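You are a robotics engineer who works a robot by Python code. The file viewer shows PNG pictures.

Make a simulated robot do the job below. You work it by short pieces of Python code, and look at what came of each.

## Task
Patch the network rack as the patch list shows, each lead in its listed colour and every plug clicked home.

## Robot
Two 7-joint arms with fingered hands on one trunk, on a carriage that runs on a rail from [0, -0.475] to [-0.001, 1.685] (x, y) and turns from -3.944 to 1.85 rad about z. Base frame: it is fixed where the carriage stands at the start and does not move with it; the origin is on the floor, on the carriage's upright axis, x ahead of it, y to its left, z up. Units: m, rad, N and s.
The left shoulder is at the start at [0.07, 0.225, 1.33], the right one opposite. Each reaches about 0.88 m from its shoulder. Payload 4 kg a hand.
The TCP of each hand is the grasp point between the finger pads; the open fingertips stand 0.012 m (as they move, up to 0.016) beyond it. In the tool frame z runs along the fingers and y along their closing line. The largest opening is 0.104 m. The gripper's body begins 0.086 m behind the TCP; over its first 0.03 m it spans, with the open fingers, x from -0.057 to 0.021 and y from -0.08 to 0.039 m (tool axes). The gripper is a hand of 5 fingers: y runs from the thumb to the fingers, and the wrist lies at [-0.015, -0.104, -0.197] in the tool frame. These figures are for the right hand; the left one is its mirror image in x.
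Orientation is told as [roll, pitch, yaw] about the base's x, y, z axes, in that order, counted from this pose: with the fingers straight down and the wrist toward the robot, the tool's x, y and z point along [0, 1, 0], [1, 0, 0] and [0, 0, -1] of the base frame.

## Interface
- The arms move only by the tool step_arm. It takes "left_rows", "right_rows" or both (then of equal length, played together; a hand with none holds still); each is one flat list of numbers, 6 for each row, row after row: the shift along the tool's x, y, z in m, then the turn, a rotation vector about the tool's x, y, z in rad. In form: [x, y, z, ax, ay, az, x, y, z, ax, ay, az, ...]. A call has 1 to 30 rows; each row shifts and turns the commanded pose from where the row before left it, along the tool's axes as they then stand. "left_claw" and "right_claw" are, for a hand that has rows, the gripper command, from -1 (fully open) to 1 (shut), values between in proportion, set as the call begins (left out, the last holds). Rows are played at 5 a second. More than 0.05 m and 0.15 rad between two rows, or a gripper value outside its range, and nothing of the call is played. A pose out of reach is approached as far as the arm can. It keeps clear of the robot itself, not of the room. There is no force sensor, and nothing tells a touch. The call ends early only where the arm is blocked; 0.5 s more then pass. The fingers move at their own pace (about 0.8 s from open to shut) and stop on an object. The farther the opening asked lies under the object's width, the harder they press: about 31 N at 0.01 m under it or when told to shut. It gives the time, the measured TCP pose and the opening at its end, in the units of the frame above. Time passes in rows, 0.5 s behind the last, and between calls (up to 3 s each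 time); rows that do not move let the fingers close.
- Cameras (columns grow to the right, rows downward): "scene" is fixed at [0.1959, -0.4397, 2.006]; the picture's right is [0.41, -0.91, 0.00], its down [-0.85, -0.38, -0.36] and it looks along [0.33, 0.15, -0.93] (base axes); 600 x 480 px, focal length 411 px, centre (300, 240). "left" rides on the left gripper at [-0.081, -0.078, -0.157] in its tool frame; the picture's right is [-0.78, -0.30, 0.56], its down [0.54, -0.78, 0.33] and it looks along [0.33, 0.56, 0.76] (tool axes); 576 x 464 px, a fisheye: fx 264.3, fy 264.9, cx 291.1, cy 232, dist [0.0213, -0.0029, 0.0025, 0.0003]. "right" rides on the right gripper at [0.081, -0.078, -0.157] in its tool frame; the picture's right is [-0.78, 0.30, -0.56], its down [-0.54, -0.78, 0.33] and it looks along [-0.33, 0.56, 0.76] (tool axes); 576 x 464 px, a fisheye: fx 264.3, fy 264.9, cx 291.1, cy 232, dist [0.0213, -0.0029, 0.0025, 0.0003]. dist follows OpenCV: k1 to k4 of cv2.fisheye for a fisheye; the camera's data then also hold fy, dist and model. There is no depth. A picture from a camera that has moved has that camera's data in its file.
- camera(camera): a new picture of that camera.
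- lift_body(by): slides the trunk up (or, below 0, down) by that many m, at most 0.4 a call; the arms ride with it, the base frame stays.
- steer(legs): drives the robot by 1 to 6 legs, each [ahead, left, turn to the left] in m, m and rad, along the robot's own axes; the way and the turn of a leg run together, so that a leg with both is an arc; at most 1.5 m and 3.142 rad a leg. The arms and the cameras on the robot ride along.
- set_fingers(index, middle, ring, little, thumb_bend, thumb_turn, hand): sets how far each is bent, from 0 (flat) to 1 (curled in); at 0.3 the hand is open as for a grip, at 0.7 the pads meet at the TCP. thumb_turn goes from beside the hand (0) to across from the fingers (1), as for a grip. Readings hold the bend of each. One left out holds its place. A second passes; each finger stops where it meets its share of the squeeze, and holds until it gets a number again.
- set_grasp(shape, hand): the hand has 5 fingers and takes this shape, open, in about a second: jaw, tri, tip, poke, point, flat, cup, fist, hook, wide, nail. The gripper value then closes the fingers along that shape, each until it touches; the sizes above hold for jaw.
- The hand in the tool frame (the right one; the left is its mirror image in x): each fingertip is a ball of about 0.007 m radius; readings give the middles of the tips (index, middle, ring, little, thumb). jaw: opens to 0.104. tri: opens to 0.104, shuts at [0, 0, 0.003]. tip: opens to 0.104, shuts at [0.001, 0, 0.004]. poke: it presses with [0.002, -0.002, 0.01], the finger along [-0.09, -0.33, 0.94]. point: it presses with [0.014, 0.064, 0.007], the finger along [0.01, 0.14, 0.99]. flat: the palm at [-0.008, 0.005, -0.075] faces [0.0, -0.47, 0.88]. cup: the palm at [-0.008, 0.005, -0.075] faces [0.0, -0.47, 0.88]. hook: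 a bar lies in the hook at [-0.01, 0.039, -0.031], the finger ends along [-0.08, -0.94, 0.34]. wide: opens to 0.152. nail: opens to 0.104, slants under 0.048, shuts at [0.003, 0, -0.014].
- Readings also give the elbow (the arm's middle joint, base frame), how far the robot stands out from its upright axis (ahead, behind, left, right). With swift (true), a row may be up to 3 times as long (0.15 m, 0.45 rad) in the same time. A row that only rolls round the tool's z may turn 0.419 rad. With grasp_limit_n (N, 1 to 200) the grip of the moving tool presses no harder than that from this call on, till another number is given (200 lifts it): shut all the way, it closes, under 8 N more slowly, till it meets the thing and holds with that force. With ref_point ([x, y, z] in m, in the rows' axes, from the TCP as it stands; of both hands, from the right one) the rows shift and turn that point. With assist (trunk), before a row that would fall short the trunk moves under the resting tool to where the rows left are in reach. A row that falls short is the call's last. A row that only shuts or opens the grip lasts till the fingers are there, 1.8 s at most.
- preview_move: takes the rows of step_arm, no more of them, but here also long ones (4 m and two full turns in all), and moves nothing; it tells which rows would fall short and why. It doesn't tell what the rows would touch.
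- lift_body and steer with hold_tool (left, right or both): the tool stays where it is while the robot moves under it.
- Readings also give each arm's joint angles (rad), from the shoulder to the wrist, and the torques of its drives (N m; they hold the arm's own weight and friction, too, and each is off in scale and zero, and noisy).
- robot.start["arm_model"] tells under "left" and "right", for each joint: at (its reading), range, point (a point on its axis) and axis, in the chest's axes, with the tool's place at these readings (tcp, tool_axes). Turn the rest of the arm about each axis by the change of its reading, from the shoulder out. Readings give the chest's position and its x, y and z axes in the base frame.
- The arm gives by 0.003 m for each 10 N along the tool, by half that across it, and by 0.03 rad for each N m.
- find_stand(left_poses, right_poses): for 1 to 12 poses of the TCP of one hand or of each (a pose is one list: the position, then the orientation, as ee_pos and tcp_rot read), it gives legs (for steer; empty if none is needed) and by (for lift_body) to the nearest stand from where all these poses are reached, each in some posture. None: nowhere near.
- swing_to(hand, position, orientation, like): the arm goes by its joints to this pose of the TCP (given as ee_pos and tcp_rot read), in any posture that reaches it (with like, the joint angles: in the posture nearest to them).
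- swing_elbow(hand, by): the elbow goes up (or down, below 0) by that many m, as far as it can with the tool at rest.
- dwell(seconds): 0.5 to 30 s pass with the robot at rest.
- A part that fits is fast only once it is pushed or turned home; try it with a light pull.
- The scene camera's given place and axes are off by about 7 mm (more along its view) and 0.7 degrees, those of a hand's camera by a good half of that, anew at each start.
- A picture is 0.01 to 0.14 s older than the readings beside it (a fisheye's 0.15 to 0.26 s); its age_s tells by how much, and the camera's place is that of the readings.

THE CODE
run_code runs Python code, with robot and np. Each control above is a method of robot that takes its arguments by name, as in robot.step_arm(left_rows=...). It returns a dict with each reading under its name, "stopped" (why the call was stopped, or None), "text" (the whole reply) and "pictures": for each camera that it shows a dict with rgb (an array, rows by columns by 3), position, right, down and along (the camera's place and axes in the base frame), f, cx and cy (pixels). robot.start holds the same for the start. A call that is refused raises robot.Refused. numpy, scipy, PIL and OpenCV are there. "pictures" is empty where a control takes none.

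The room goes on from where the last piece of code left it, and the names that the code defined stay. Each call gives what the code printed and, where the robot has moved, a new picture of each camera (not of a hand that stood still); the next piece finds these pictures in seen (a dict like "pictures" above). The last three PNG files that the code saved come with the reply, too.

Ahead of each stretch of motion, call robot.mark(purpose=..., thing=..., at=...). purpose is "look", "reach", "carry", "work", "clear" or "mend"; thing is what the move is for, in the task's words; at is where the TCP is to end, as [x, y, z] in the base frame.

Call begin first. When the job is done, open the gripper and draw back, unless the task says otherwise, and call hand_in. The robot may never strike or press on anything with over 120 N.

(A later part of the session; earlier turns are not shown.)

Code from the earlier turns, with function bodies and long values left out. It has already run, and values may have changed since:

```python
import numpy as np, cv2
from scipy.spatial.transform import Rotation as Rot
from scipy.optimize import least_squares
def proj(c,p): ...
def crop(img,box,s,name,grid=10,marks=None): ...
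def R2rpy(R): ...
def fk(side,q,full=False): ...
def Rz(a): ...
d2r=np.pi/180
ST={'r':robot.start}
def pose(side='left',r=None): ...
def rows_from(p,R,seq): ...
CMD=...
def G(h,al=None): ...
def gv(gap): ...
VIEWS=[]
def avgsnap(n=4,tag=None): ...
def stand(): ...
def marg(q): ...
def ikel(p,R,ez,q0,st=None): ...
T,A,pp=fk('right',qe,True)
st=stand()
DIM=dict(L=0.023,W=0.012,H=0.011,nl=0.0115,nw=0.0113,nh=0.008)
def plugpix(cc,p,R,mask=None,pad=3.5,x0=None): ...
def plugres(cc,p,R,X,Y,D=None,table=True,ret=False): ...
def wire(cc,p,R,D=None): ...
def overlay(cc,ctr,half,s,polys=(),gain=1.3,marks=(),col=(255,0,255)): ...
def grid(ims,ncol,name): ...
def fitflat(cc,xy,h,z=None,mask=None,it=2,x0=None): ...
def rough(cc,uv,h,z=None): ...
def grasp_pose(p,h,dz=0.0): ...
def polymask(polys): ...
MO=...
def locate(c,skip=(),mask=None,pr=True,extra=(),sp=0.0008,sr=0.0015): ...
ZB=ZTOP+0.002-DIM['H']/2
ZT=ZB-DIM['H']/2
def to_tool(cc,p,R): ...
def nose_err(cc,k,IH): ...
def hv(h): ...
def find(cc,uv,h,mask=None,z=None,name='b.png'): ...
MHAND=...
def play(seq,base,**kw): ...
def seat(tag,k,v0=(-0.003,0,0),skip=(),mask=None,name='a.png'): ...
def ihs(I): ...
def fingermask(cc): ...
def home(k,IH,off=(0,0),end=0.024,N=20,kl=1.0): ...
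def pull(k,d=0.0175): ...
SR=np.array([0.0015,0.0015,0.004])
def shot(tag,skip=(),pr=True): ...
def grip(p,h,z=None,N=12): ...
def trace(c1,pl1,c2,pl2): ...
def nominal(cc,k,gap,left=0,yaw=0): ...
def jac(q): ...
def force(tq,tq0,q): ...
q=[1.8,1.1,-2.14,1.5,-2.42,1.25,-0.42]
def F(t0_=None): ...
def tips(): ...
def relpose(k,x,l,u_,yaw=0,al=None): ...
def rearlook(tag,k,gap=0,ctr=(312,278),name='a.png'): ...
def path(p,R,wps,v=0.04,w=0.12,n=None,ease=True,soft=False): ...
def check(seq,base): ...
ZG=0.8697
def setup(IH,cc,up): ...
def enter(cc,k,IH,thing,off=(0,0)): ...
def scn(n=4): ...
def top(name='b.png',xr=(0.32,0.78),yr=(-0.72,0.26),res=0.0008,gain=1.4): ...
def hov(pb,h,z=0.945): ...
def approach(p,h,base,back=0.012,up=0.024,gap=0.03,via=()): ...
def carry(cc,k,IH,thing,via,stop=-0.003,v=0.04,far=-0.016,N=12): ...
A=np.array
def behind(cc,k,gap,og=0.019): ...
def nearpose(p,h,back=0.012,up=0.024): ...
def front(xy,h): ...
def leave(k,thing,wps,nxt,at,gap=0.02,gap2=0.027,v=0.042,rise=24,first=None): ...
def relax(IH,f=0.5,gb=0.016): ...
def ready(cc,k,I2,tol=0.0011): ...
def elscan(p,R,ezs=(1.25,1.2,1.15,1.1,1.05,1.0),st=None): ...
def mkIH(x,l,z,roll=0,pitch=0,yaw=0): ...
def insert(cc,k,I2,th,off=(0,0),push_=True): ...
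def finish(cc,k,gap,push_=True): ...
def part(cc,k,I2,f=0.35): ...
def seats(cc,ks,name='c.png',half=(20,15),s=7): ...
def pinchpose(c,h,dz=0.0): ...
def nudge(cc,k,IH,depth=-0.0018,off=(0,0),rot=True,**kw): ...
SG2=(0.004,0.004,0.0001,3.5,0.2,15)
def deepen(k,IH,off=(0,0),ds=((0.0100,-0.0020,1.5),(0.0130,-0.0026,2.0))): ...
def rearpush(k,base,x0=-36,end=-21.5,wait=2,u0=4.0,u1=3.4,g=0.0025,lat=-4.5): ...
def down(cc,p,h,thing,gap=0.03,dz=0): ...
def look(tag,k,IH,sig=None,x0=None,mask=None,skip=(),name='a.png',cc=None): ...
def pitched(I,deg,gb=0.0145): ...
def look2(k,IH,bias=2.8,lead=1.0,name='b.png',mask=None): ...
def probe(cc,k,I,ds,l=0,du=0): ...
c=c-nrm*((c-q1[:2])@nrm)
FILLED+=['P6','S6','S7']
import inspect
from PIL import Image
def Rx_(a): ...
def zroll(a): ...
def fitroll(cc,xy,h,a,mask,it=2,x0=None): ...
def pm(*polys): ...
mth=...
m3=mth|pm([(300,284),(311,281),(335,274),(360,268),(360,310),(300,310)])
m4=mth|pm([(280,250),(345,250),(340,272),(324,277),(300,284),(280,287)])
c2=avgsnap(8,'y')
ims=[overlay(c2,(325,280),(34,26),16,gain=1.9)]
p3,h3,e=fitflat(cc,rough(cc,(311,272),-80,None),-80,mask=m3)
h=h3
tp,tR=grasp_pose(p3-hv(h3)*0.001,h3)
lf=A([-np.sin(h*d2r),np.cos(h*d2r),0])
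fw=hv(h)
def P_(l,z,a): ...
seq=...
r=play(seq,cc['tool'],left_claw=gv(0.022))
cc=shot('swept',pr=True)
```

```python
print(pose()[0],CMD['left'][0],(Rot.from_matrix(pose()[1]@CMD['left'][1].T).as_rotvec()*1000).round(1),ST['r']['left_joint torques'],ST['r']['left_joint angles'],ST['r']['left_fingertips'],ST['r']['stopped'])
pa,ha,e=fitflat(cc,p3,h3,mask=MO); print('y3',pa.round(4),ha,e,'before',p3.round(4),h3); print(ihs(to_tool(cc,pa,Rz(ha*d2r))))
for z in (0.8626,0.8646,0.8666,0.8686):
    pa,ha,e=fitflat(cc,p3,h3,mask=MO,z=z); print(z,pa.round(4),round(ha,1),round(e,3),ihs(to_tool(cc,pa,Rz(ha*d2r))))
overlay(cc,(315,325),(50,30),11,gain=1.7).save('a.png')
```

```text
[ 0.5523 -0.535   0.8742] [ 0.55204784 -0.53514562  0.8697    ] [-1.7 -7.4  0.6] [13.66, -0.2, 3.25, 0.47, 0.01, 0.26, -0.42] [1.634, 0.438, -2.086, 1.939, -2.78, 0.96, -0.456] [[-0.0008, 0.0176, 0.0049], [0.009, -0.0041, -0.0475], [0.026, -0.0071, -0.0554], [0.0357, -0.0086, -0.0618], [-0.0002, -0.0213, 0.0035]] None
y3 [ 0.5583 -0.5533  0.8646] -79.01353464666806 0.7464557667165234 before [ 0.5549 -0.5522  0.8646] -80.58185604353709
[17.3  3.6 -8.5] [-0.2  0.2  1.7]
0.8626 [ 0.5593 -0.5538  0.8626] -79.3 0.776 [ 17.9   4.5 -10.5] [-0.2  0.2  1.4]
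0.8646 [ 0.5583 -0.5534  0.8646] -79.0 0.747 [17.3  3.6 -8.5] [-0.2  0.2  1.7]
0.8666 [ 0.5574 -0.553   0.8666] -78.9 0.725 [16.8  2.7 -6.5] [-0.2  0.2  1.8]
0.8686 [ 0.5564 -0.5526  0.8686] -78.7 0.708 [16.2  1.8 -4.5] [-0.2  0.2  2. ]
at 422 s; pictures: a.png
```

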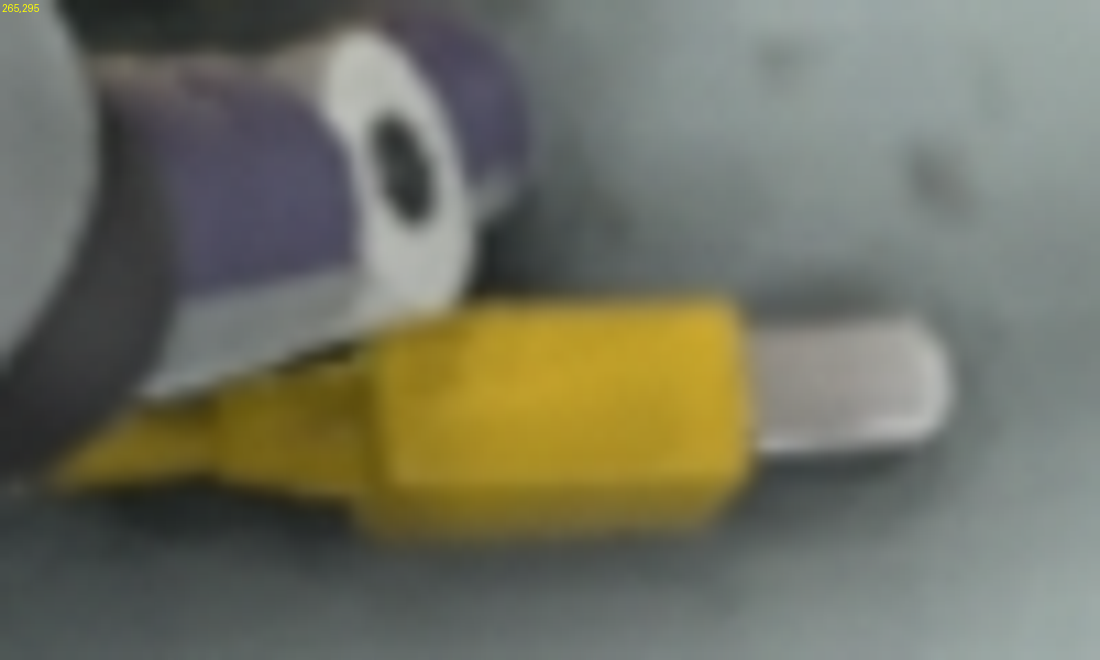

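```python
from scipy.ndimage import map_coordinates, gaussian_filter
ca=locate(VIEWS[197],skip=tuple(FILLED),mask=MHAND,pr=True,sp=0.001,sr=SR); cb=cc
def bandp(c): g=np.asarray(c['rgb'],float).mean(2); return gaussian_filter(g,1.0)-gaussian_filter(g,4)
Ga,Gb=bandp(ca),bandp(cb)
X,Y=np.meshgrid(np.arange(0.45,0.66,0.001),np.arange(-0.68,-0.45,0.001)); Pw=np.c_[X.ravel(),Y.ravel(),np.full(X.size,ZT)]
ua,ub=proj(ca,Pw),proj(cb,Pw)
def okk(c,uv):
    ok=(uv[:,0]>5)&(uv[:,0]<570)&(uv[:,1]>5)&(uv[:,1]<458)
    im=np.asarray(c['rgb'],float); m=(np.abs(im[...,0]-im[...,1])<10)&(im[...,1]>=im[...,0])&(im.mean(2)>35)&~MHAND
    m=cv2.erode(m.astype(np.uint8),np.ones((15,15),np.uint8))>0
    q=np.clip(np.round(uv).astype(int),0,[575,463]); return ok&m[q[:,1],q[:,0]]
ok=okk(ca,ua)&okk(cb,ub); Pw=Pw[ok]; print(ok.sum())
a=map_coordinates(Ga,proj(ca,Pw).T[::-1],order=1)
def sc(d):
    b=map_coordinates(Gb,proj(cb,Pw-d).T[::-1],order=1); return np.corrcoef(a,b)[0,1]
best=max((sc(A([x,y,z])/1000),x,y,z) for x in np.arange(-4,5,2) for y in np.arange(-4,5,2) for z in np.arange(-8,5,2)); print(best)
from scipy.optimize import minimize
s=minimize(lambda d:-sc(d/1000),best[1:],method='Nelder-Mead',options=dict(xatol=0.05,initial_simplex=A(best[1:])+np.r_[np.zeros((1,3)),np.eye(3)])); print(s.x,s.fun,'true tcp',cb['tool'][0]+s.x/1000,'first',ca['tool'][0])
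print(ST['r']['text'][:1500])
```

```text
locate ['S11'] [ 0.4  0.1  1.1  0.5 -0.8 -1. ] rms 0.71 tcp [ 0.5351 -0.5149  0.8996]
30726
(np.float64(0.747971654272912), np.int64(0), np.int64(2), np.int64(2))
[1.11716258 1.54967309 1.3469867 ] -0.8239784050896554 true tcp [ 0.55305343 -0.53528099  0.87438678] first [ 0.53512452 -0.51487729  0.89956543]
clock: 421.6
left_ee_pos: [0.5523, -0.535, 0.8742]
left_tcp_rot: [-0.701, -0.007, 0.165]
left_finger_gap: 0.022
left_shape: tip
left_bend: [0.61, 0.93, 0.95, 0.96, 0.61, 1.0]
left_fingertips: [[-0.0008, 0.0176, 0.0049], [0.009, -0.0041, -0.0475], [0.026, -0.0071, -0.0554], [0.0357, -0.0086, -0.0618], [-0.0002, -0.0213, 0.0035]]
left_joint angles: [1.634, 0.438, -2.086, 1.939, -2.78, 0.96, -0.456]
left_joint torques: [13.66, -0.2, 3.25, 0.47, 0.01, 0.26, -0.42]
left_elbow: [0.4378, -0.1304, 1.1613]
right_ee_pos: [0.1221, -0.5889, 0.6461]
right_tcp_rot: [0.53, 0.564, -0.039]
right_finger_gap: 0.1038
right_shape: jaw
right_bend: [0.3, 0.3, 0.3, 0.3, 0.3, 0.97]
right_fingertips: [[0.0065, 0.058, 0.003], [-0.0107, 0.0586, 0.004], [-0.028, 0.0592, -0.0001], [-0.0424, 0.0566, -0.0185], [0.0, -0.0595, 0.0025]]
right_joint angles: [-0.787, 0.328, -0.059, 2.229, 0.607, -1.232, 0.325]
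right_joint torques: [-4.24, 2.33, 0.83, 6.73, 0.43, 0.28, -0.07]
right_elbow: [-0.1949, -0.7267, 0.9105]
left joints allow a turn about the tool's z of: [0.0, -6.283]
trunk travel left (down, up): [-0.647, 0.293]
robot x, y, heading: [0.0013, -0.4202, -0.161]
stands out: [0.602, 0.496, 2.314, 0.398]
chest position: [-0.0014, -0.419, 1.1525]
chest axes: [[0.9873, -0.1591, 0.0008], [0.1591, 0.9873, -0.0002], [-0.0007, 0.0003, 1.0]]
at 422 s; pictures: none, as the robot has not moved
```

```python
am=robot.start['arm_model']['left']
print([j['range'] for j in am['joints']] if 'joints' in am else am)
p0,R0_=cc['tool']
for hh in (-80,-76,-72,-85):
    r=robot.preview_move(left_rows=rows_from(p0,R0_,[(p0+[0.003,0,-0.005],G(hh))])); print(hh,r['text'][:400])
```

```text
{'at': [2.21133, 0.1384, -1.57341, 2.05809, -1.5804, 1.57062, -1.22138], 'range': [[-1.15192, 2.96706], [-0.40143, 2.56563], [-2.56563, 2.56563], [0.03491, 2.51327], [-2.86234, 2.86234], [-2.00713, 2.00713], [-3.00197, 3.00197]], 'point': [[0.07, 0.155, 0.0], [0.07, 0.225, 0.0], [0.151, 0.2391, 0.0604], [0.3422, 0.2521, 0.2029], [0.3294, 0.149, 0.193], [0.27, -0.0555, 0.1481], [0.3033, -0.0555, 0.1043]], 'axis': [[0.0, -1.0, 0.0], [-0.5976, 0.0, 0.8018], [-0.7941, -0.138, -0.5919], [0.5973, 0.0026, -0.802], [0.2727, 0.9397, 0.2062], [0.7484, -0.3419, 0.5683], [-0.6045, 0.0009, 0.7966]], 'slides': [False, False, False, False, False, False, False], 'tcp': [0.3751, -0.0707, -0.0488], 'tool_axes': [[0.0002, 1.0, -0.001], [1.0, -0.0002, 0.0033], [0.0033, -0.001, -1.0]]}
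-80 every row is in reach
left fingertips at the last pose, as now bent (base frame): [[0.574, -0.535, 0.861], [0.545, -0.499, 0.894], [0.539, -0.482, 0.89], [0.536, -0.47, 0.888], [0.535, -0.54, 0.861]]
-76 every row is in reach
left fingertips at the last pose, as now bent (base frame): [[0.574, -0.534, 0.861], [0.542, -0.5, 0.894], [0.535, -0.484, 0.89], [0.531, -0.471, 0.888], [0.535, -0.542, 0.861]]
-72 every row is in reach
left fingertips at the last pose, as now bent (base frame): [[0.573, -0.532, 0.861], [0.54, -0.501, 0.894], [0.532, -0.485, 0.89], [0.527, -0.473, 0.888], [0.536, -0.543, 0.861]]
-85 every row is in reach
left fingertips at the last pose, as now bent (base frame): [[0.574, -0.536, 0.861], [0.548, -0.498, 0.894], [0.544, -0.481, 0.89], [0.541, -0.468, 0.888], [0.535, -0.538, 0.861]]
at 422 s; pictures: scene
```

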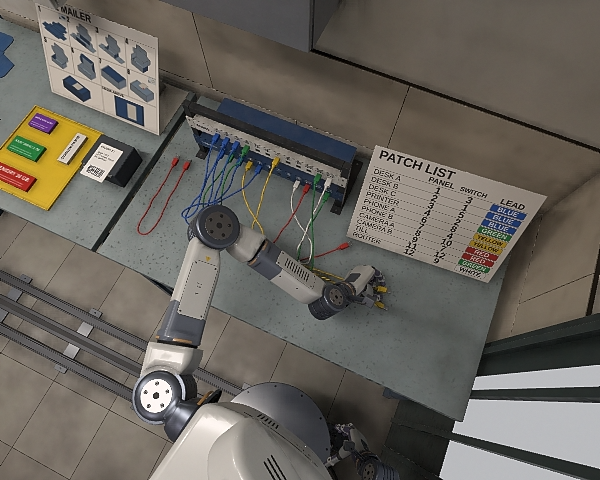

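```python
for hh in (-80.6,-72):
    print(hh); elscan(A([0.555,-0.535,0.869]),G(hh))
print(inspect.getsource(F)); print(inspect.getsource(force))
q=A(ST['r']['left_joint angles']); st=stand(); T=fk('left',q); print(Rz(st[1])@T[:3,3]+[0,st[0],st[2]] if np.shape(T)==(4,4) else T)
c=robot.camera(camera='left'); print(c['text'][:300])
```

```text
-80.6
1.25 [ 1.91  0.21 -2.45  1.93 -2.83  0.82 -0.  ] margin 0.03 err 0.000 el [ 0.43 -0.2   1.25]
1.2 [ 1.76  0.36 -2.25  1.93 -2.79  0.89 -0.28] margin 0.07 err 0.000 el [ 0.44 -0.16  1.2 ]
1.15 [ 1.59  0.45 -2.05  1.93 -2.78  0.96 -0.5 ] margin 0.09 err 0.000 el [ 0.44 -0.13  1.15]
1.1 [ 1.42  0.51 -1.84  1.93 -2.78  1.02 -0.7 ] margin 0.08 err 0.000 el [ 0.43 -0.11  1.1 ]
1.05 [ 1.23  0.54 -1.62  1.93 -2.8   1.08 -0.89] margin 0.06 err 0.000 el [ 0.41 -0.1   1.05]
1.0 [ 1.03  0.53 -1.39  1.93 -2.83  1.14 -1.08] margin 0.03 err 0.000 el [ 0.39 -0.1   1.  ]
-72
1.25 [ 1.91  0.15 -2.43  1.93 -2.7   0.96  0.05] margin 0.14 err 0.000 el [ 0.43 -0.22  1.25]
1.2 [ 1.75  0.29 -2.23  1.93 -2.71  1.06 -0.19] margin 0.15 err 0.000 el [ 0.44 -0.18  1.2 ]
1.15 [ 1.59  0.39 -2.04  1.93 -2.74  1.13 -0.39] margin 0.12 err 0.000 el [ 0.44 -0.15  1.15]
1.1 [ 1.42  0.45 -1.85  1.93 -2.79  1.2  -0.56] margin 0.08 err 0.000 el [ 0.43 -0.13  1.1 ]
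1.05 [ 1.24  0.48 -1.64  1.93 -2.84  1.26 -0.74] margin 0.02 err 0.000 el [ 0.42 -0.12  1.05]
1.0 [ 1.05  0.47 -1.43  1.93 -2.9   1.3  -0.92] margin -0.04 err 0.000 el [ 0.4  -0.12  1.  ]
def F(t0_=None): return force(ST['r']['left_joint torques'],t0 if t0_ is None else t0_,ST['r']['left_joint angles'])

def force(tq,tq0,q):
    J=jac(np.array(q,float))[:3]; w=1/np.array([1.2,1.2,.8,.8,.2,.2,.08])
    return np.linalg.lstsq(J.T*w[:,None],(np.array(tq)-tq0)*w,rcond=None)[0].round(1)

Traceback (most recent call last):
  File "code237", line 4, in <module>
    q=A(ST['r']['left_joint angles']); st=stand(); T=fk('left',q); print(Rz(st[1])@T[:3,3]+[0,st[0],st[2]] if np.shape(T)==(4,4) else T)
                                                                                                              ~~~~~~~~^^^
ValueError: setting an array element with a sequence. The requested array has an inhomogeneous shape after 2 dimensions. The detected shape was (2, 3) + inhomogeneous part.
at 422 s; pictures: none, as the robot has not moved
```

```python
base=(A([0.5535,-0.5353,0.8695]),CMD['left'][1])
tp=A([0.5570,-0.5375,0.8697]); tR=G(-73.5)
robot.mark(purpose='reach',thing='yellow lead plug',at=[float(a) for a in tp])
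seq=path(*base,[(tp,tR)],v=0.004,w=0.07,ease=False); seq+=[seq[-1]]
check(seq,base); r=play(seq,base)
print(pose()[0],(Rot.from_matrix(pose()[1]@tR.T).as_rotvec()*1000).round(1),r['left_joint angles'],r['left_joint torques'],tips(),r['left_elbow'])
print([l for l in r['text'].split('\n') if 'allow' in l or 'chest pos' in l])
cc=shot('down',pr=True)
pa,ha,e=fitflat(cc,A([0.559,-0.553,ZB]),-79,mask=MO); print('y3',pa.round(4),ha,e,ihs(to_tool(cc,pa,Rz(ha*d2r))))
overlay(cc,(305,290),(60,50),8,gain=1.7).save('a.png')
```

```text
[ 0.5533 -0.5359  0.8714] [-1.6 -4.6 -8. ] [1.616, 0.387, -2.066, 1.934, -2.747, 1.093, -0.387] [12.62, -0.44, 3.12, -1.01, -0.14, 0.43, -0.33] (array([-0.8, 17.6,  4.9]), array([ -0.4, -19.8,   3.6])) [0.4424, -0.1476, 1.1584]
["left joints allow a turn about the tool's z of: [0.0, -6.283]", 'chest position: [-0.0005, -0.4174, 1.152]']
  locate [] [0. 0. 0. 0. 0. 0.] rms None tcp [ 0.554  -0.5369  0.8735]
y3 [ 0.5591 -0.5516  0.8646] -78.93856138778645 0.7733711004362595 [15.5  0.8 -8.9] [-0.1  0.1 -5. ]
at 423 s; pictures: scene, left, a.png
```

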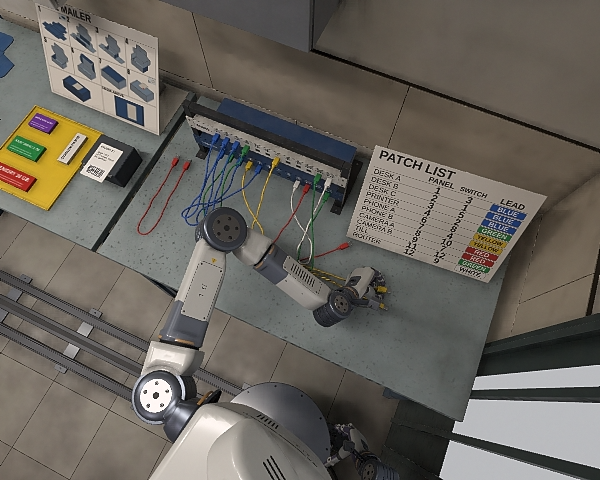

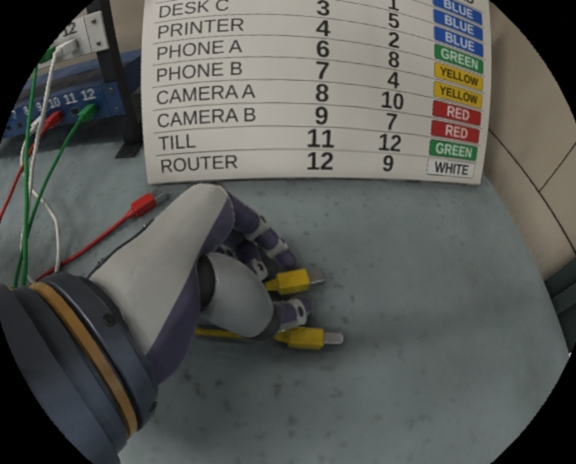

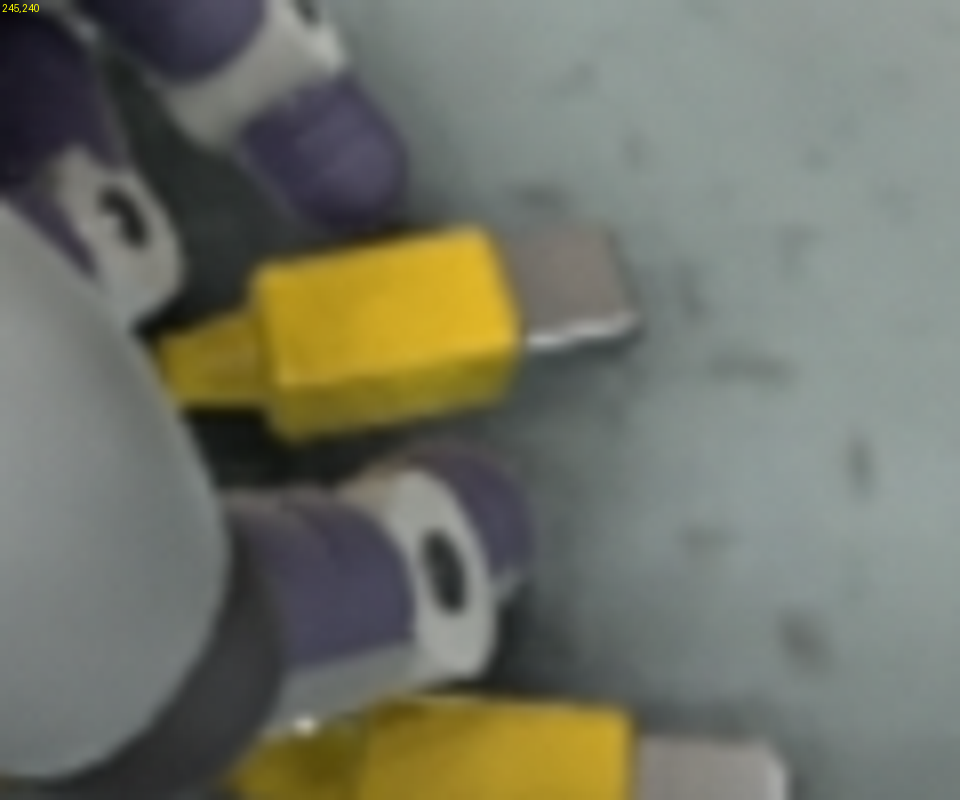

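```python
cc,IH=grip(pa,-76,N=17)
for up_ in (-6,-7,-8,-9): print(up_,ihs(setup(IH,cc,up_)))
print(pose()[0],ST['r']['left_joint torques'])
top('b.png',xr=(0.40,0.78),yr=(-0.66,-0.02),res=0.0006)
```

```text
gap 0.0053 tips [-0.0011, 0.0098, 0.0044] [-0.0015, -0.0132, 0.0031] tq [14.1, 0.28, 3.32, 0.24, 0.09, 0.39, -0.32] t 424.1
  moved [-0.1 -1.1  0. ] -3.3 in hand [14.9 -0.9 -6.8] [-0.5  0.2 -5.5] 0.69 tcp z 0.8714 ports 0
-6 [14.7 -1.3 -6. ] [-0.5  0.2 -5.5]
-7 [15.  -0.9 -7. ] [-0.5  0.2 -5.5]
-8 [15.3 -0.4 -8. ] [-0.5  0.2 -5.5]
-9 [15.6 -0.  -9. ] [-0.5  0.2 -5.5]
[ 0.5547 -0.5389  0.8724] [14.1, 0.28, 3.32, 0.24, 0.09, 0.39, -0.32]
at 424 s; pictures: scene, left, a.png, b.png
```

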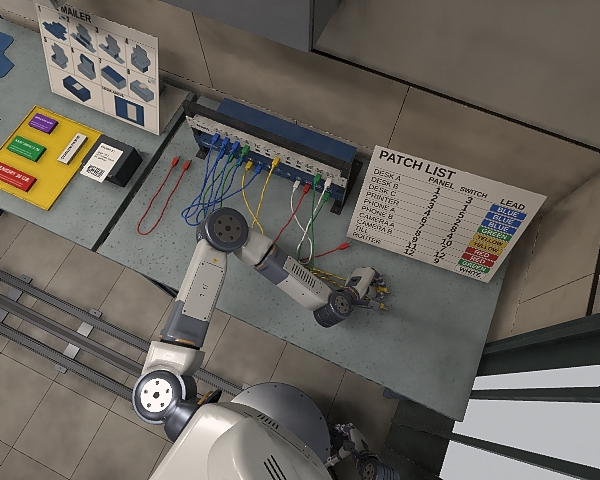

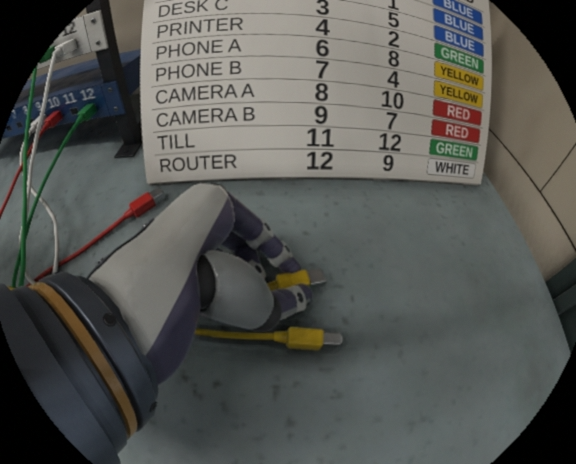

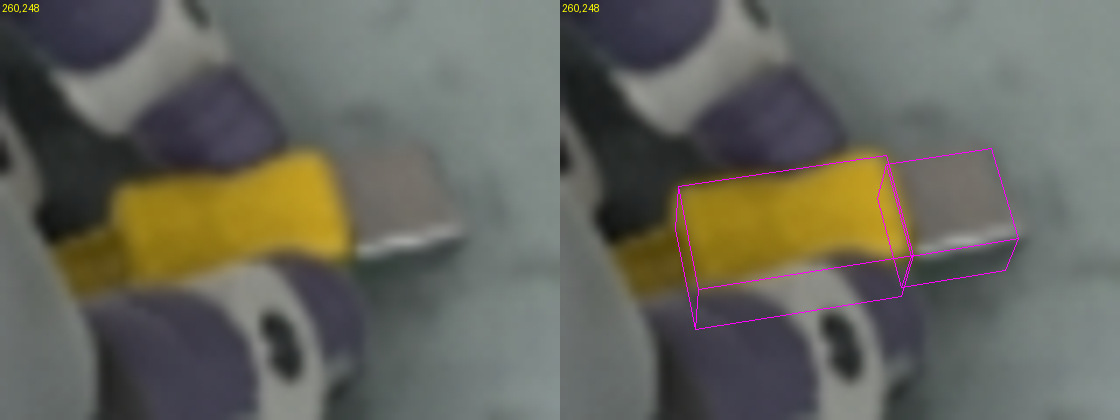

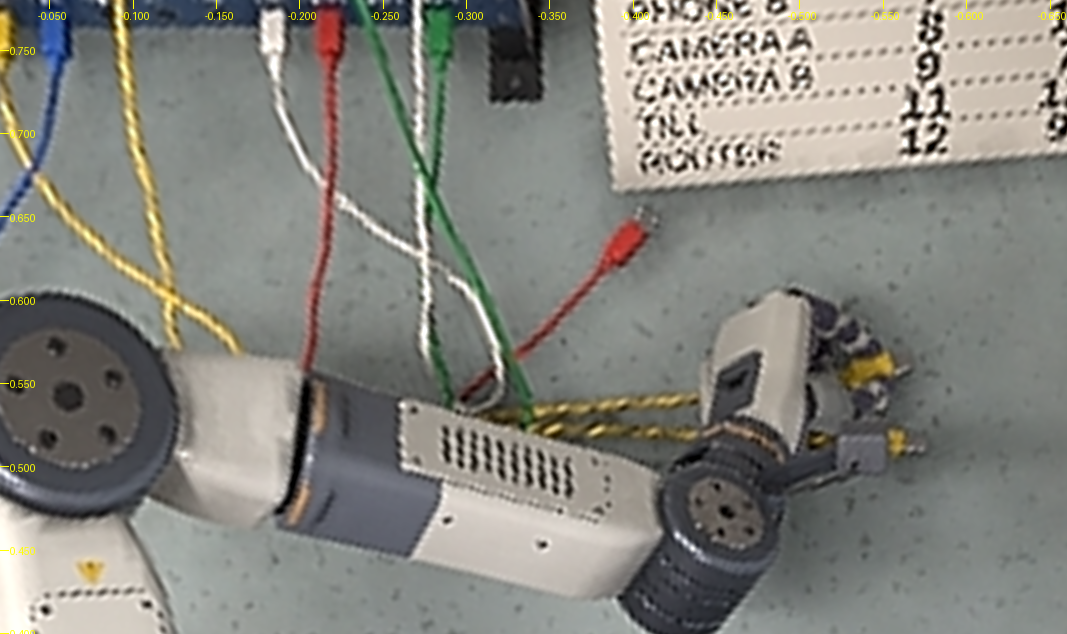

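```python
k='S8'; th='yellow lead, switch port 8'
I0=relax(IH,0.6,0.014); p0,R0=CMD['left']
via=[(p0+[-0.003,0.008,0.03],G(-70)),(A([0.495,-0.43,0.98]),G(-46)),(A([0.475,-0.31,1.025]),G(-22)),(A([0.515,-0.215,1.01]),G(-5)),(A([0.61,-0.195,0.975]),G(0)),(A([0.668,-0.187,0.957]),G(1))]
carry(cc,k,I0,th,via,N=15,stop=-0.005)
cc,I2=look('pre',k,I0,sig=SG2,name='b.png'); print('dpitch',cc['dpitch'])
d,w=nose_err(cc,k,I2)
okk_=len(cc['obs'])>=2 and np.abs(d[1:]).max()<0.006 and abs(cc['dpitch'])<5
if okk_:
    nudge(cc,k,I2); cc,I2=look('pre',k,I2,sig=SG2,name='b.png'); print('dpitch',cc['dpitch'])
    if ready(cc,k,I2,0.0013) and cc['dpitch']>-3: cc,v=insert(cc,k,I2,th,off=part(cc,k,I2,0.25))
```

```text
carry rows 21 q [ 1.84  0.69 -2.2   1.64 -2.22  1.55 -0.05] gap 0.006 t 428.5
  in hand [13.9 -0.9 -7.7] [-0.6  0.2 -5.4] fit 0.75 shift [1.3 0.1 0. ] | free [14.  -0.6 -8.4] [-0.7  3.3 -4.1] | tips [-0.6 11.2  4.8] [ -0.2 -11.9   3.3] gap 0.006
  nose (in,left,up) mm [-7.2 -1.6 -0.3] rot deg [-0.  -0.4 -2.1] free nose [-7.1 -1.1 -1.7] ports 7 t 428.5
dpitch 3.106320211776446
  in hand [14.  -0.9 -7.6] [ 0.2  0.1 -5.8] fit 0.65 shift [-0.1  0.  -0. ] | free [14.  -0.9 -7.7] [ 0.5  0.7 -5.6] | tips [-0.6 11.2  4.8] [ -0.2 -11.9   3.3] gap 0.006
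  nose (in,left,up) mm [-1.6 -1.1 -0.1] rot deg [ 0.5  0.1 -0.6] free nose [-1.6 -1.  -0.3] ports 7 t 429.2
dpitch 0.5720308527889407
  seat S8 gap mm 8.9 left 0.9 yaw -5.4 fit 0.84
  tcp rel port [-21.1   0.4   8. ] cmd [-19.5  -2.    7.5] tq [-1.51, -0.09, -0.03] gap 0.0054
  F [3.4 0.  1.9] (array([-1.8, 10.8,  4.6]), array([  1.5, -11.8,   3.7]))
  seat S8 gap mm 6.9 left 0.9 yaw -9.1 fit 1.22
  tcp rel port [-15.8  -0.7   8.6] cmd [-13.8  -3.4   7.5] tq [-1.52, -0.65, -0.14] gap 0.0033
  F [ 4.9 -1.5  0.5] (array([-8.1, 10.9,  4.9]), array([ 4.4, -8.6,  1.8]))
  tcp rel port [-41.4  -0.7   5.9] cmd [-41.9  -0.    4. ] F [-2.1  1.1  1.7] tips (array([ 0.5, 17.3,  4.4]), array([ -0.9, -17.6,   3. ])) gap 0.0202 ports 7
  seat S8 gap mm 7.1 left 0.8 yaw -4.2 fit 1.10
  tcp rel port [-30.8  -1.6   2.9] cmd [-20.5  -4.5   3.4] F [21.1 -2.7  0.9] tips (array([-0.9,  6.9,  3.3]), array([ 5.9, -6.2,  1.7])) gap 0.0049 ports 7
  seat S8 gap mm 0.5 left 0.7 yaw 0.2 fit 1.01
at 437 s; pictures: scene, left, b.png, a.png
```

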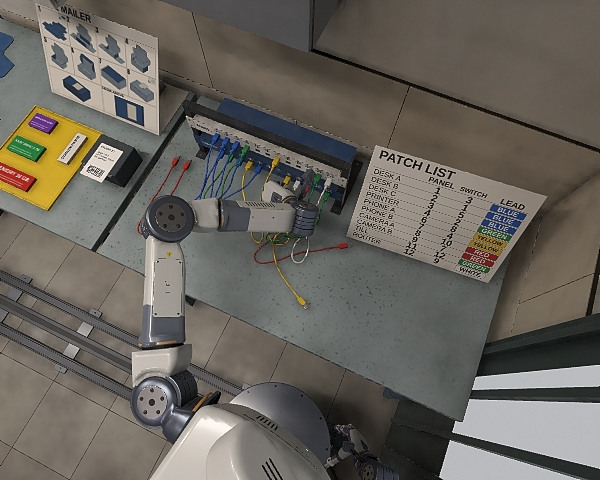

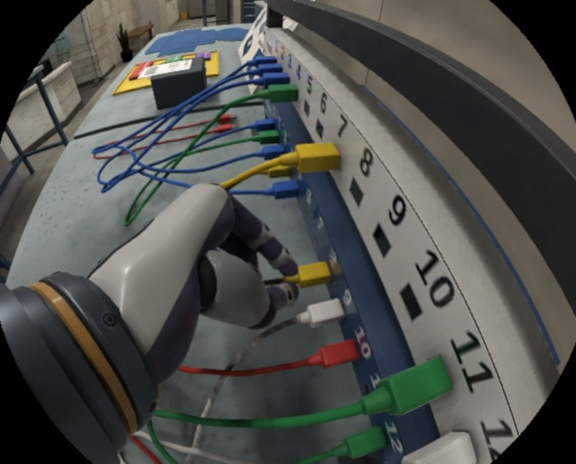

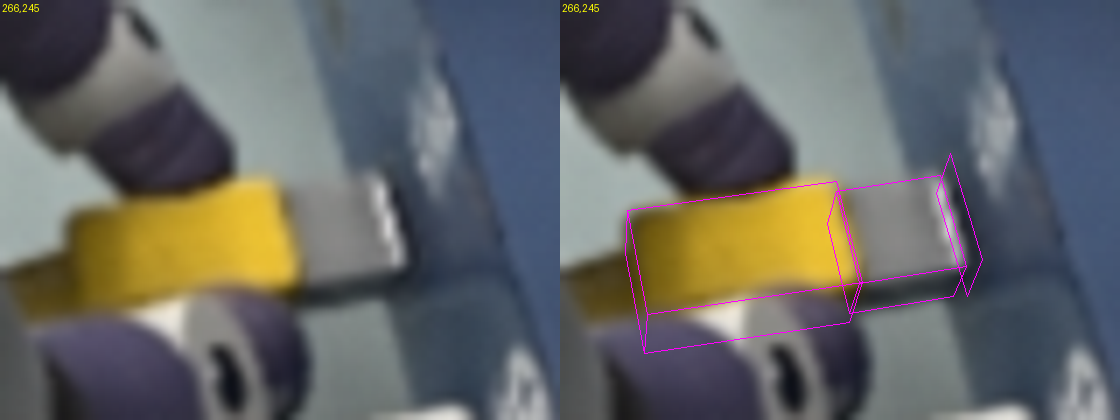

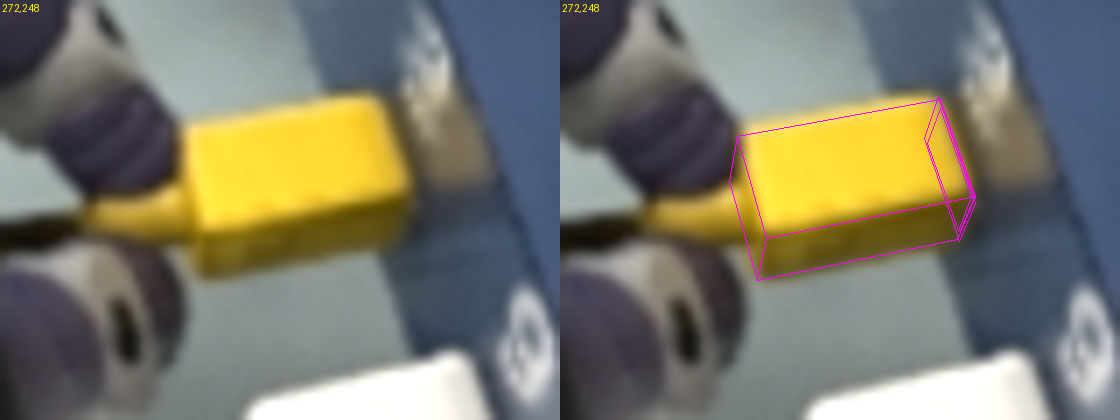

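```python
FILLED.append('S8')
top('b.png',xr=(0.36,0.72),yr=(-0.56,-0.04),res=0.0005)
s=scn(8); crop(np.clip(s['rgb']*1.3,0,255),(280,280,325,320),22,'a.png',grid=5)
```

```text
at 437 s; pictures: b.png, a.png
```

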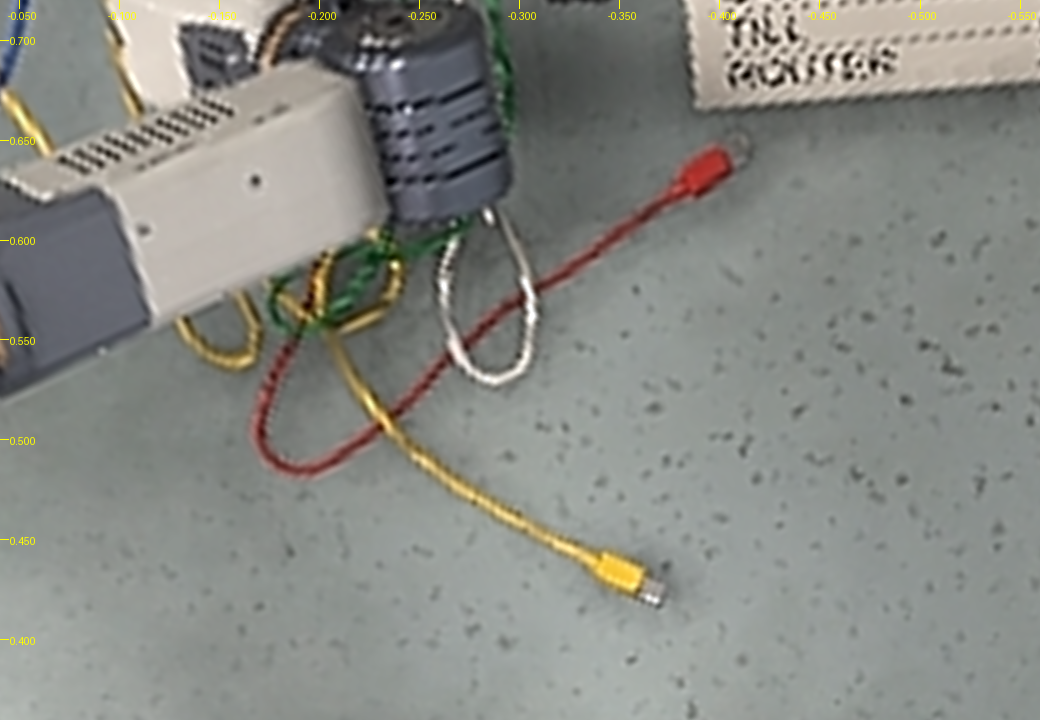

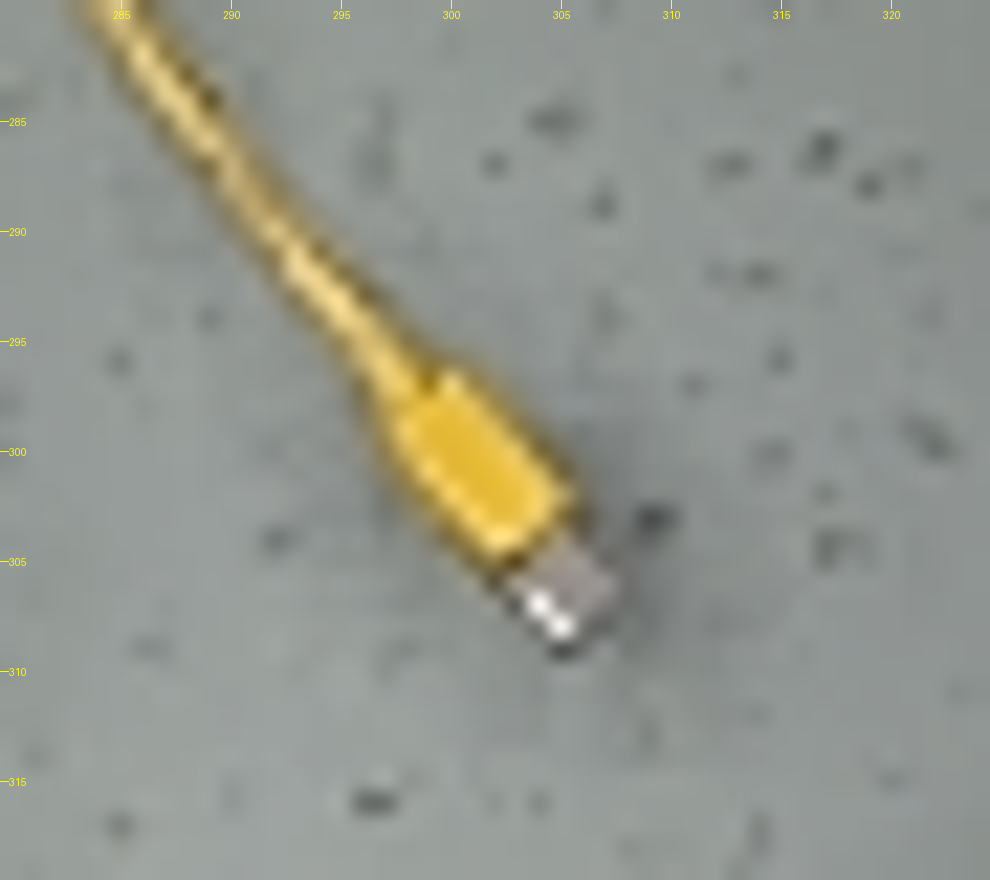

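```python
p=front((0.4345,-0.3505),-120); print(p)
print(stand())
def best(p,R,st,q0=None):
    q=A(q0 if q0 is not None else ST['r']['left_joint angles']); out=[]
    for ez in (1.3,1.25,1.2,1.15,1.1,1.05,1.0):
        q,e=ikel(p,R,ez+st[2]-1.15,q,st); out.append((round(marg(q)-10*e,2),ez,np.round(q,2).tolist()))
    return max(out)
st=stand()
for hh in (0,-20,-40,-60,-80,-100,-120):
    print(hh,best(pinchpose((0.4345,-0.3505),hh)[0],G(hh),st))
for hh in (-120,-100):
    r=robot.find_stand(left_poses=[list(map(float,np.r_[pinchpose((0.4345,-0.3505),hh)[0],R2rpy(G(hh))]))]); print(hh,r['text'][:300])
    r=robot.find_stand(left_poses=[list(map(float,np.r_[pinchpose((0.4345,-0.3505),hh)[0],R2rpy(G(hh))])),list(map(float,np.r_[relpose('P6',-20,0,7)[0],R2rpy(G(0))]))]); print(hh,'both',r['text'][:300])
```

```text
[ 0.42875    -0.36045929  0.86463827]
(-0.4189, -0.159, 1.1496)
0 (np.float64(0.22), 1.25, [1.91, -0.03, -2.35, 2.18, -1.72, 1.65, 0.96])
-20 (np.float64(0.15), 1.2, [1.76, 0.2, -2.3, 2.37, -2.17, 1.86, 0.74])
-40 (np.float64(0.01), 1.25, [1.92, 0.18, -2.56, 2.5, -2.51, 1.63, 0.67])
-60 (np.float64(-0.15), 1.25, [1.95, 0.43, -2.72, 2.55, -2.99, 1.46, 0.35])
-80 (np.float64(-0.07), 1.0, [0.33, 1.12, -0.86, 2.5, -2.93, 1.04, -1.22])
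-100 (np.float64(0.15), 1.1, [1.1, 1.31, -1.62, 2.37, -2.67, 0.54, -1.37])
-120 (np.float64(-1.73), 1.3, [2.22, 0.64, -3.04, 2.18, -4.59, 0.46, 0.83])
-120 legs: []
by: 0.0
-120 both legs: []
by: 0.0
-100 legs: []
by: 0.0
-100 both legs: []
by: 0.0
at 437 s; pictures: scene
```

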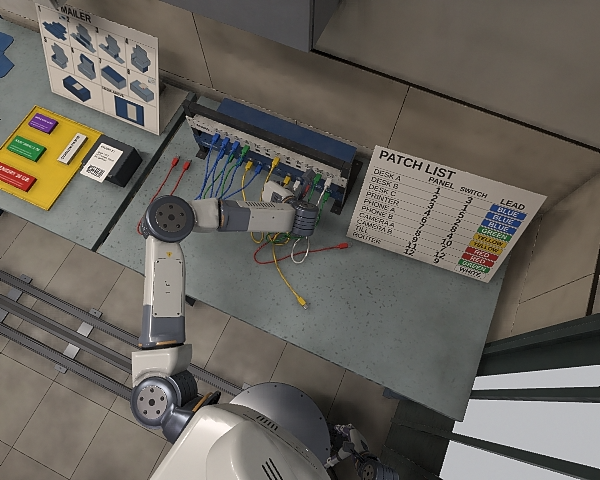

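```python
q0=A([1.1,1.31,-1.62,2.37,-2.67,0.54,-1.37])
for hh in (-95,-105,-112,-120):
    print(hh); q=q0.copy()
    for ez in (1.15,1.1,1.05,1.0,0.95):
        q,e=ikel(pinchpose((0.4345,-0.3505),hh)[0],G(hh),ez,q,st); pp=fk('left',q,True)[2]; print('  ',ez,q.round(2),round(marg(q),2),round(e,3),(Rz(st[1])@pp[3]+[0,st[0],st[2]]).round(2))
def prev(wps,base=None,v=0.042,pre=()):
    base=base or CMD['left']; seq=list(pre); seq+=path(*(seq[-1] if seq else base),list(wps),v=v,w=0.13,soft=True)
    t=robot.preview_move(left_rows=rows_from(*base,seq[:30]))['text']; print(len(seq),t[:420].split('left fingertips')[0]); return seq
pre=[relpose('S8',-40,0,12,3),relpose('S8',-46,-4,24,3)]
for hh in (-105,-120):
    pn=nearpose(front((0.4345,-0.3505),hh),hh)
    prev([(A([0.62,-0.21,0.98]),G(-10)),(A([0.56,-0.33,0.99]),G(-50)),(A([0.51,-0.38,0.96]),G(-85)),pn],pre=pre)
    prev([(A([0.62,-0.21,0.98]),G(-20)),(A([0.56,-0.27,0.99]),G(-60)),(A([0.50,-0.31,0.96]),G(-95)),pn],pre=pre)
```

```text
-95
   1.15 [ 1.67  1.22 -2.27  2.41 -3.03  0.59 -0.85] -0.17 0.0 [0.28 0.08 1.15]
   1.1 [ 1.13  1.29 -1.67  2.41 -2.82  0.63 -1.17] 0.04 0.0 [0.25 0.09 1.1 ]
   1.05 [ 0.54  1.25 -1.02  2.41 -2.66  0.7  -1.45] 0.11 0.0 [0.23 0.09 1.05]
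   1.0 [ 0.19  1.13 -0.61  2.41 -2.55  0.8  -1.69] 0.11 0.0 [0.2  0.08 1.  ]
   0.95 [ 0.01  0.96 -0.37  2.41 -2.47  0.92 -1.9 ] 0.11 0.0 [0.17 0.06 0.95]
-105
   1.15 [ 1.67  1.25 -2.23  2.32 -2.77  0.37 -1.2 ] 0.1 0.0 [0.28 0.09 1.15]
   1.1 [ 1.09  1.31 -1.59  2.32 -2.47  0.47 -1.6 ] 0.19 0.0 [0.25 0.1  1.1 ]
   1.05 [ 0.51  1.25 -0.94  2.32 -2.31  0.59 -1.86] 0.19 0.0 [0.22 0.1  1.05]
   1.0 [ 0.2   1.13 -0.56  2.32 -2.22  0.73 -2.05] 0.19 0.0 [0.2  0.08 1.  ]
   0.95 [ 0.04  0.96 -0.33  2.32 -2.18  0.89 -2.21] 0.19 0.0 [0.17 0.06 0.95]
-112
   1.15 [ 1.67  1.24 -2.2   2.26 -2.37  0.26 -1.65] 0.25 0.0 [0.28 0.09 1.15]
   1.1 [ 1.1   1.3  -1.56  2.26 -2.12  0.41 -2.  ] 0.25 0.0 [0.25 0.09 1.1 ]
   1.05 [ 0.55  1.25 -0.94  2.26 -2.03  0.56 -2.18] 0.25 0.0 [0.23 0.09 1.05]
   1.0 [ 0.24  1.12 -0.56  2.26 -2.    0.73 -2.31] 0.25 0.0 [0.21 0.08 1.  ]
   0.95 [ 0.09  0.95 -0.33  2.26 -2.    0.9  -2.42] 0.25 0.0 [0.18 0.06 0.95]
-120
   1.15 [ 1.66  1.22 -2.16  2.18 -1.65  0.23 -2.43] 0.33 0.0 [0.28 0.08 1.15]
   1.1 [ 1.14  1.28 -1.57  2.18 -1.68  0.41 -2.48] 0.33 0.0 [0.26 0.09 1.1 ]
   1.05 [ 0.62  1.23 -0.98  2.18 -1.72  0.59 -2.53] 0.33 0.0 [0.24 0.09 1.05]
   1.0 [ 0.32  1.1  -0.6   2.18 -1.76  0.76 -2.58] 0.33 0.0 [0.22 0.08 1.  ]
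   0.95 [ 0.16  0.94 -0.36  2.18 -1.82  0.95 -2.63] 0.33 0.0 [0.2  0.05 0.95]
20 every row is in reach

21 every row is in reach

22 every row is in reach

22 every row is in reach
at 437 s; pictures: scene
```

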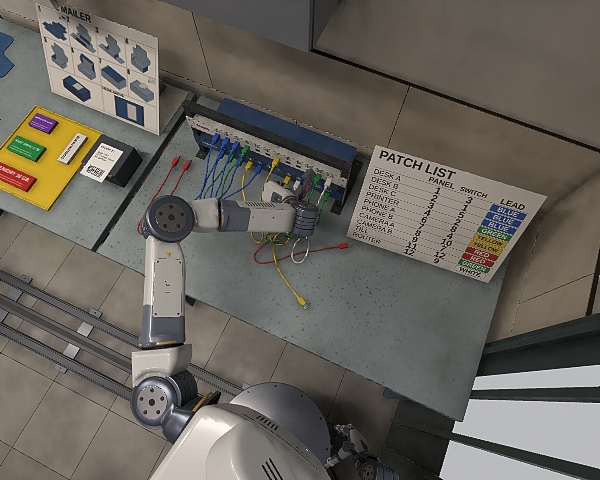

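```python
hh=-116; p=front((0.4345,-0.3505),-120); pn=nearpose(p,hh)
wps=[(A([0.635,-0.187,0.995]),G(-8)),(A([0.565,-0.27,1.0]),G(-55)),(A([0.505,-0.315,0.96]),G(-95)),pn]
# way back, previewed as long rows
back=[(pn[0]+[0,0,-0.024],pn[1]),(pn[0]+[0.01,0.005,0.02],G(-112)),(A([0.505,-0.315,0.96]),G(-92)),(A([0.56,-0.25,1.02]),G(-50)),(A([0.61,-0.16,1.06]),G(-10)),relpose('P6',-40,0,7)]
t=robot.preview_move(left_rows=rows_from(*CMD['left'],pre+wps+back))['text']; print(t[:300])
if 'every row is in reach' in t:
    leave('S8','yellow lead',wps,'second plug of the yellow lead',pinchpose((0.4345,-0.3505),hh)[0],gap2=0.026,first=pre)
    cc=shot('near'); print(CMD['left'][0],pose()[0])
    p,h=find(cc,proj(cc,p-hv(-120)*0.0115),-120)
```

```text
every row is in reach
left fingertips at the last pose, as now bent (base frame): [[0.702, -0.096, 1.017], [0.656, -0.106, 1.058], [0.639, -0.108, 1.053], [0.626, -0.109, 1.049], [0.696, -0.109, 1.014]]
  rows 23 q [ 1.72  1.32 -2.14  2.24 -1.71  0.31 -2.31] el [0.2557, 0.0977, 1.1513] t 442.9
  locate ['S7', 'S11'] [ 0.8  0.5  2.3  0.6 -1.4  1. ] rms 0.78 tcp [ 0.4424 -0.3331  0.8973]
[ 0.44113388 -0.33506858  0.8937    ] [ 0.4401 -0.3323  0.8955]
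  plug [ 0.4273 -0.3605  0.8646] -119.7 fit 1.11
at 443 s; pictures: scene, left, b.png
```

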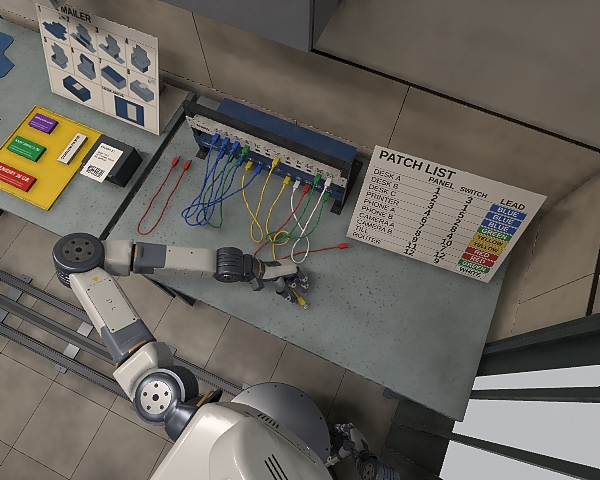

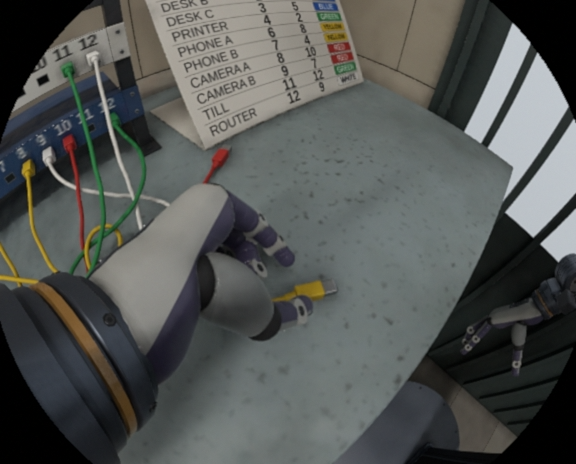

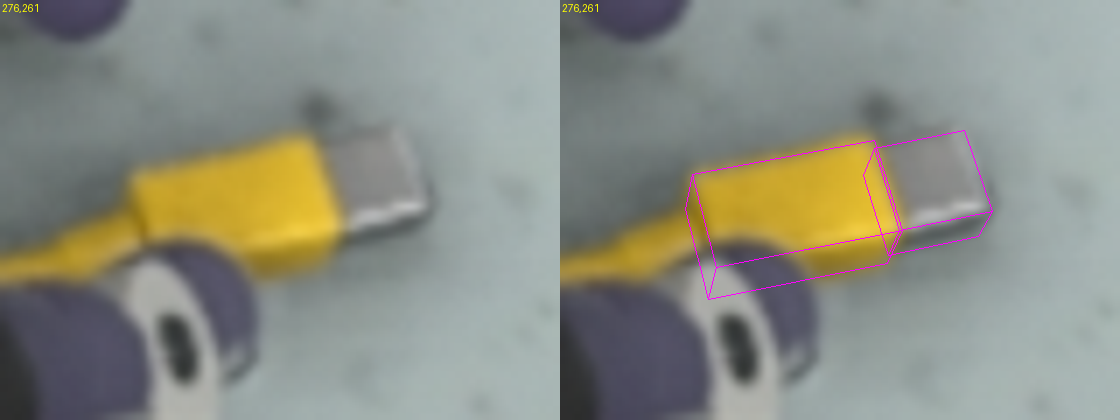

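```python
th='second plug of the yellow lead'
down(cc,p-hv(h)*0.001,h,th,gap=0.026,dz=0.0014)
cc,IH=grip(p,h,N=17)
for up_ in (-6,-7,-8): print(up_,ihs(setup(IH,cc,up_)))
top('b.png',xr=(0.42,0.80),yr=(-0.44,0.12),res=0.0005)
```

```text
down: err [-2.   1.1  0.8] [-12.   1.  -1.] q [ 1.67  1.25 -2.16  2.19 -1.58  0.24 -2.49] gap 0.0271
  gap 0.0071 tips [-0.004, 0.0114, 0.0052] [-0.0027, -0.0121, 0.0028] tq [7.28, -1.99, 3.06, 1.38, -0.23, 0.35, -0.44] t 445.5
  moved [-0.7  0.2  0. ] -0.7 in hand [16.9  0.2 -8.3] [-0.3  0.4 -0.7] 0.85 tcp z 0.8728 ports 1
-6 [16.2 -0.8 -6. ] [-0.3  0.4 -0.7]
-7 [16.5 -0.3 -7. ] [-0.3  0.4 -0.7]
-8 [16.8  0.1 -8. ] [-0.3  0.4 -0.7]
at 445 s; pictures: scene, left, a.png, b.png
```

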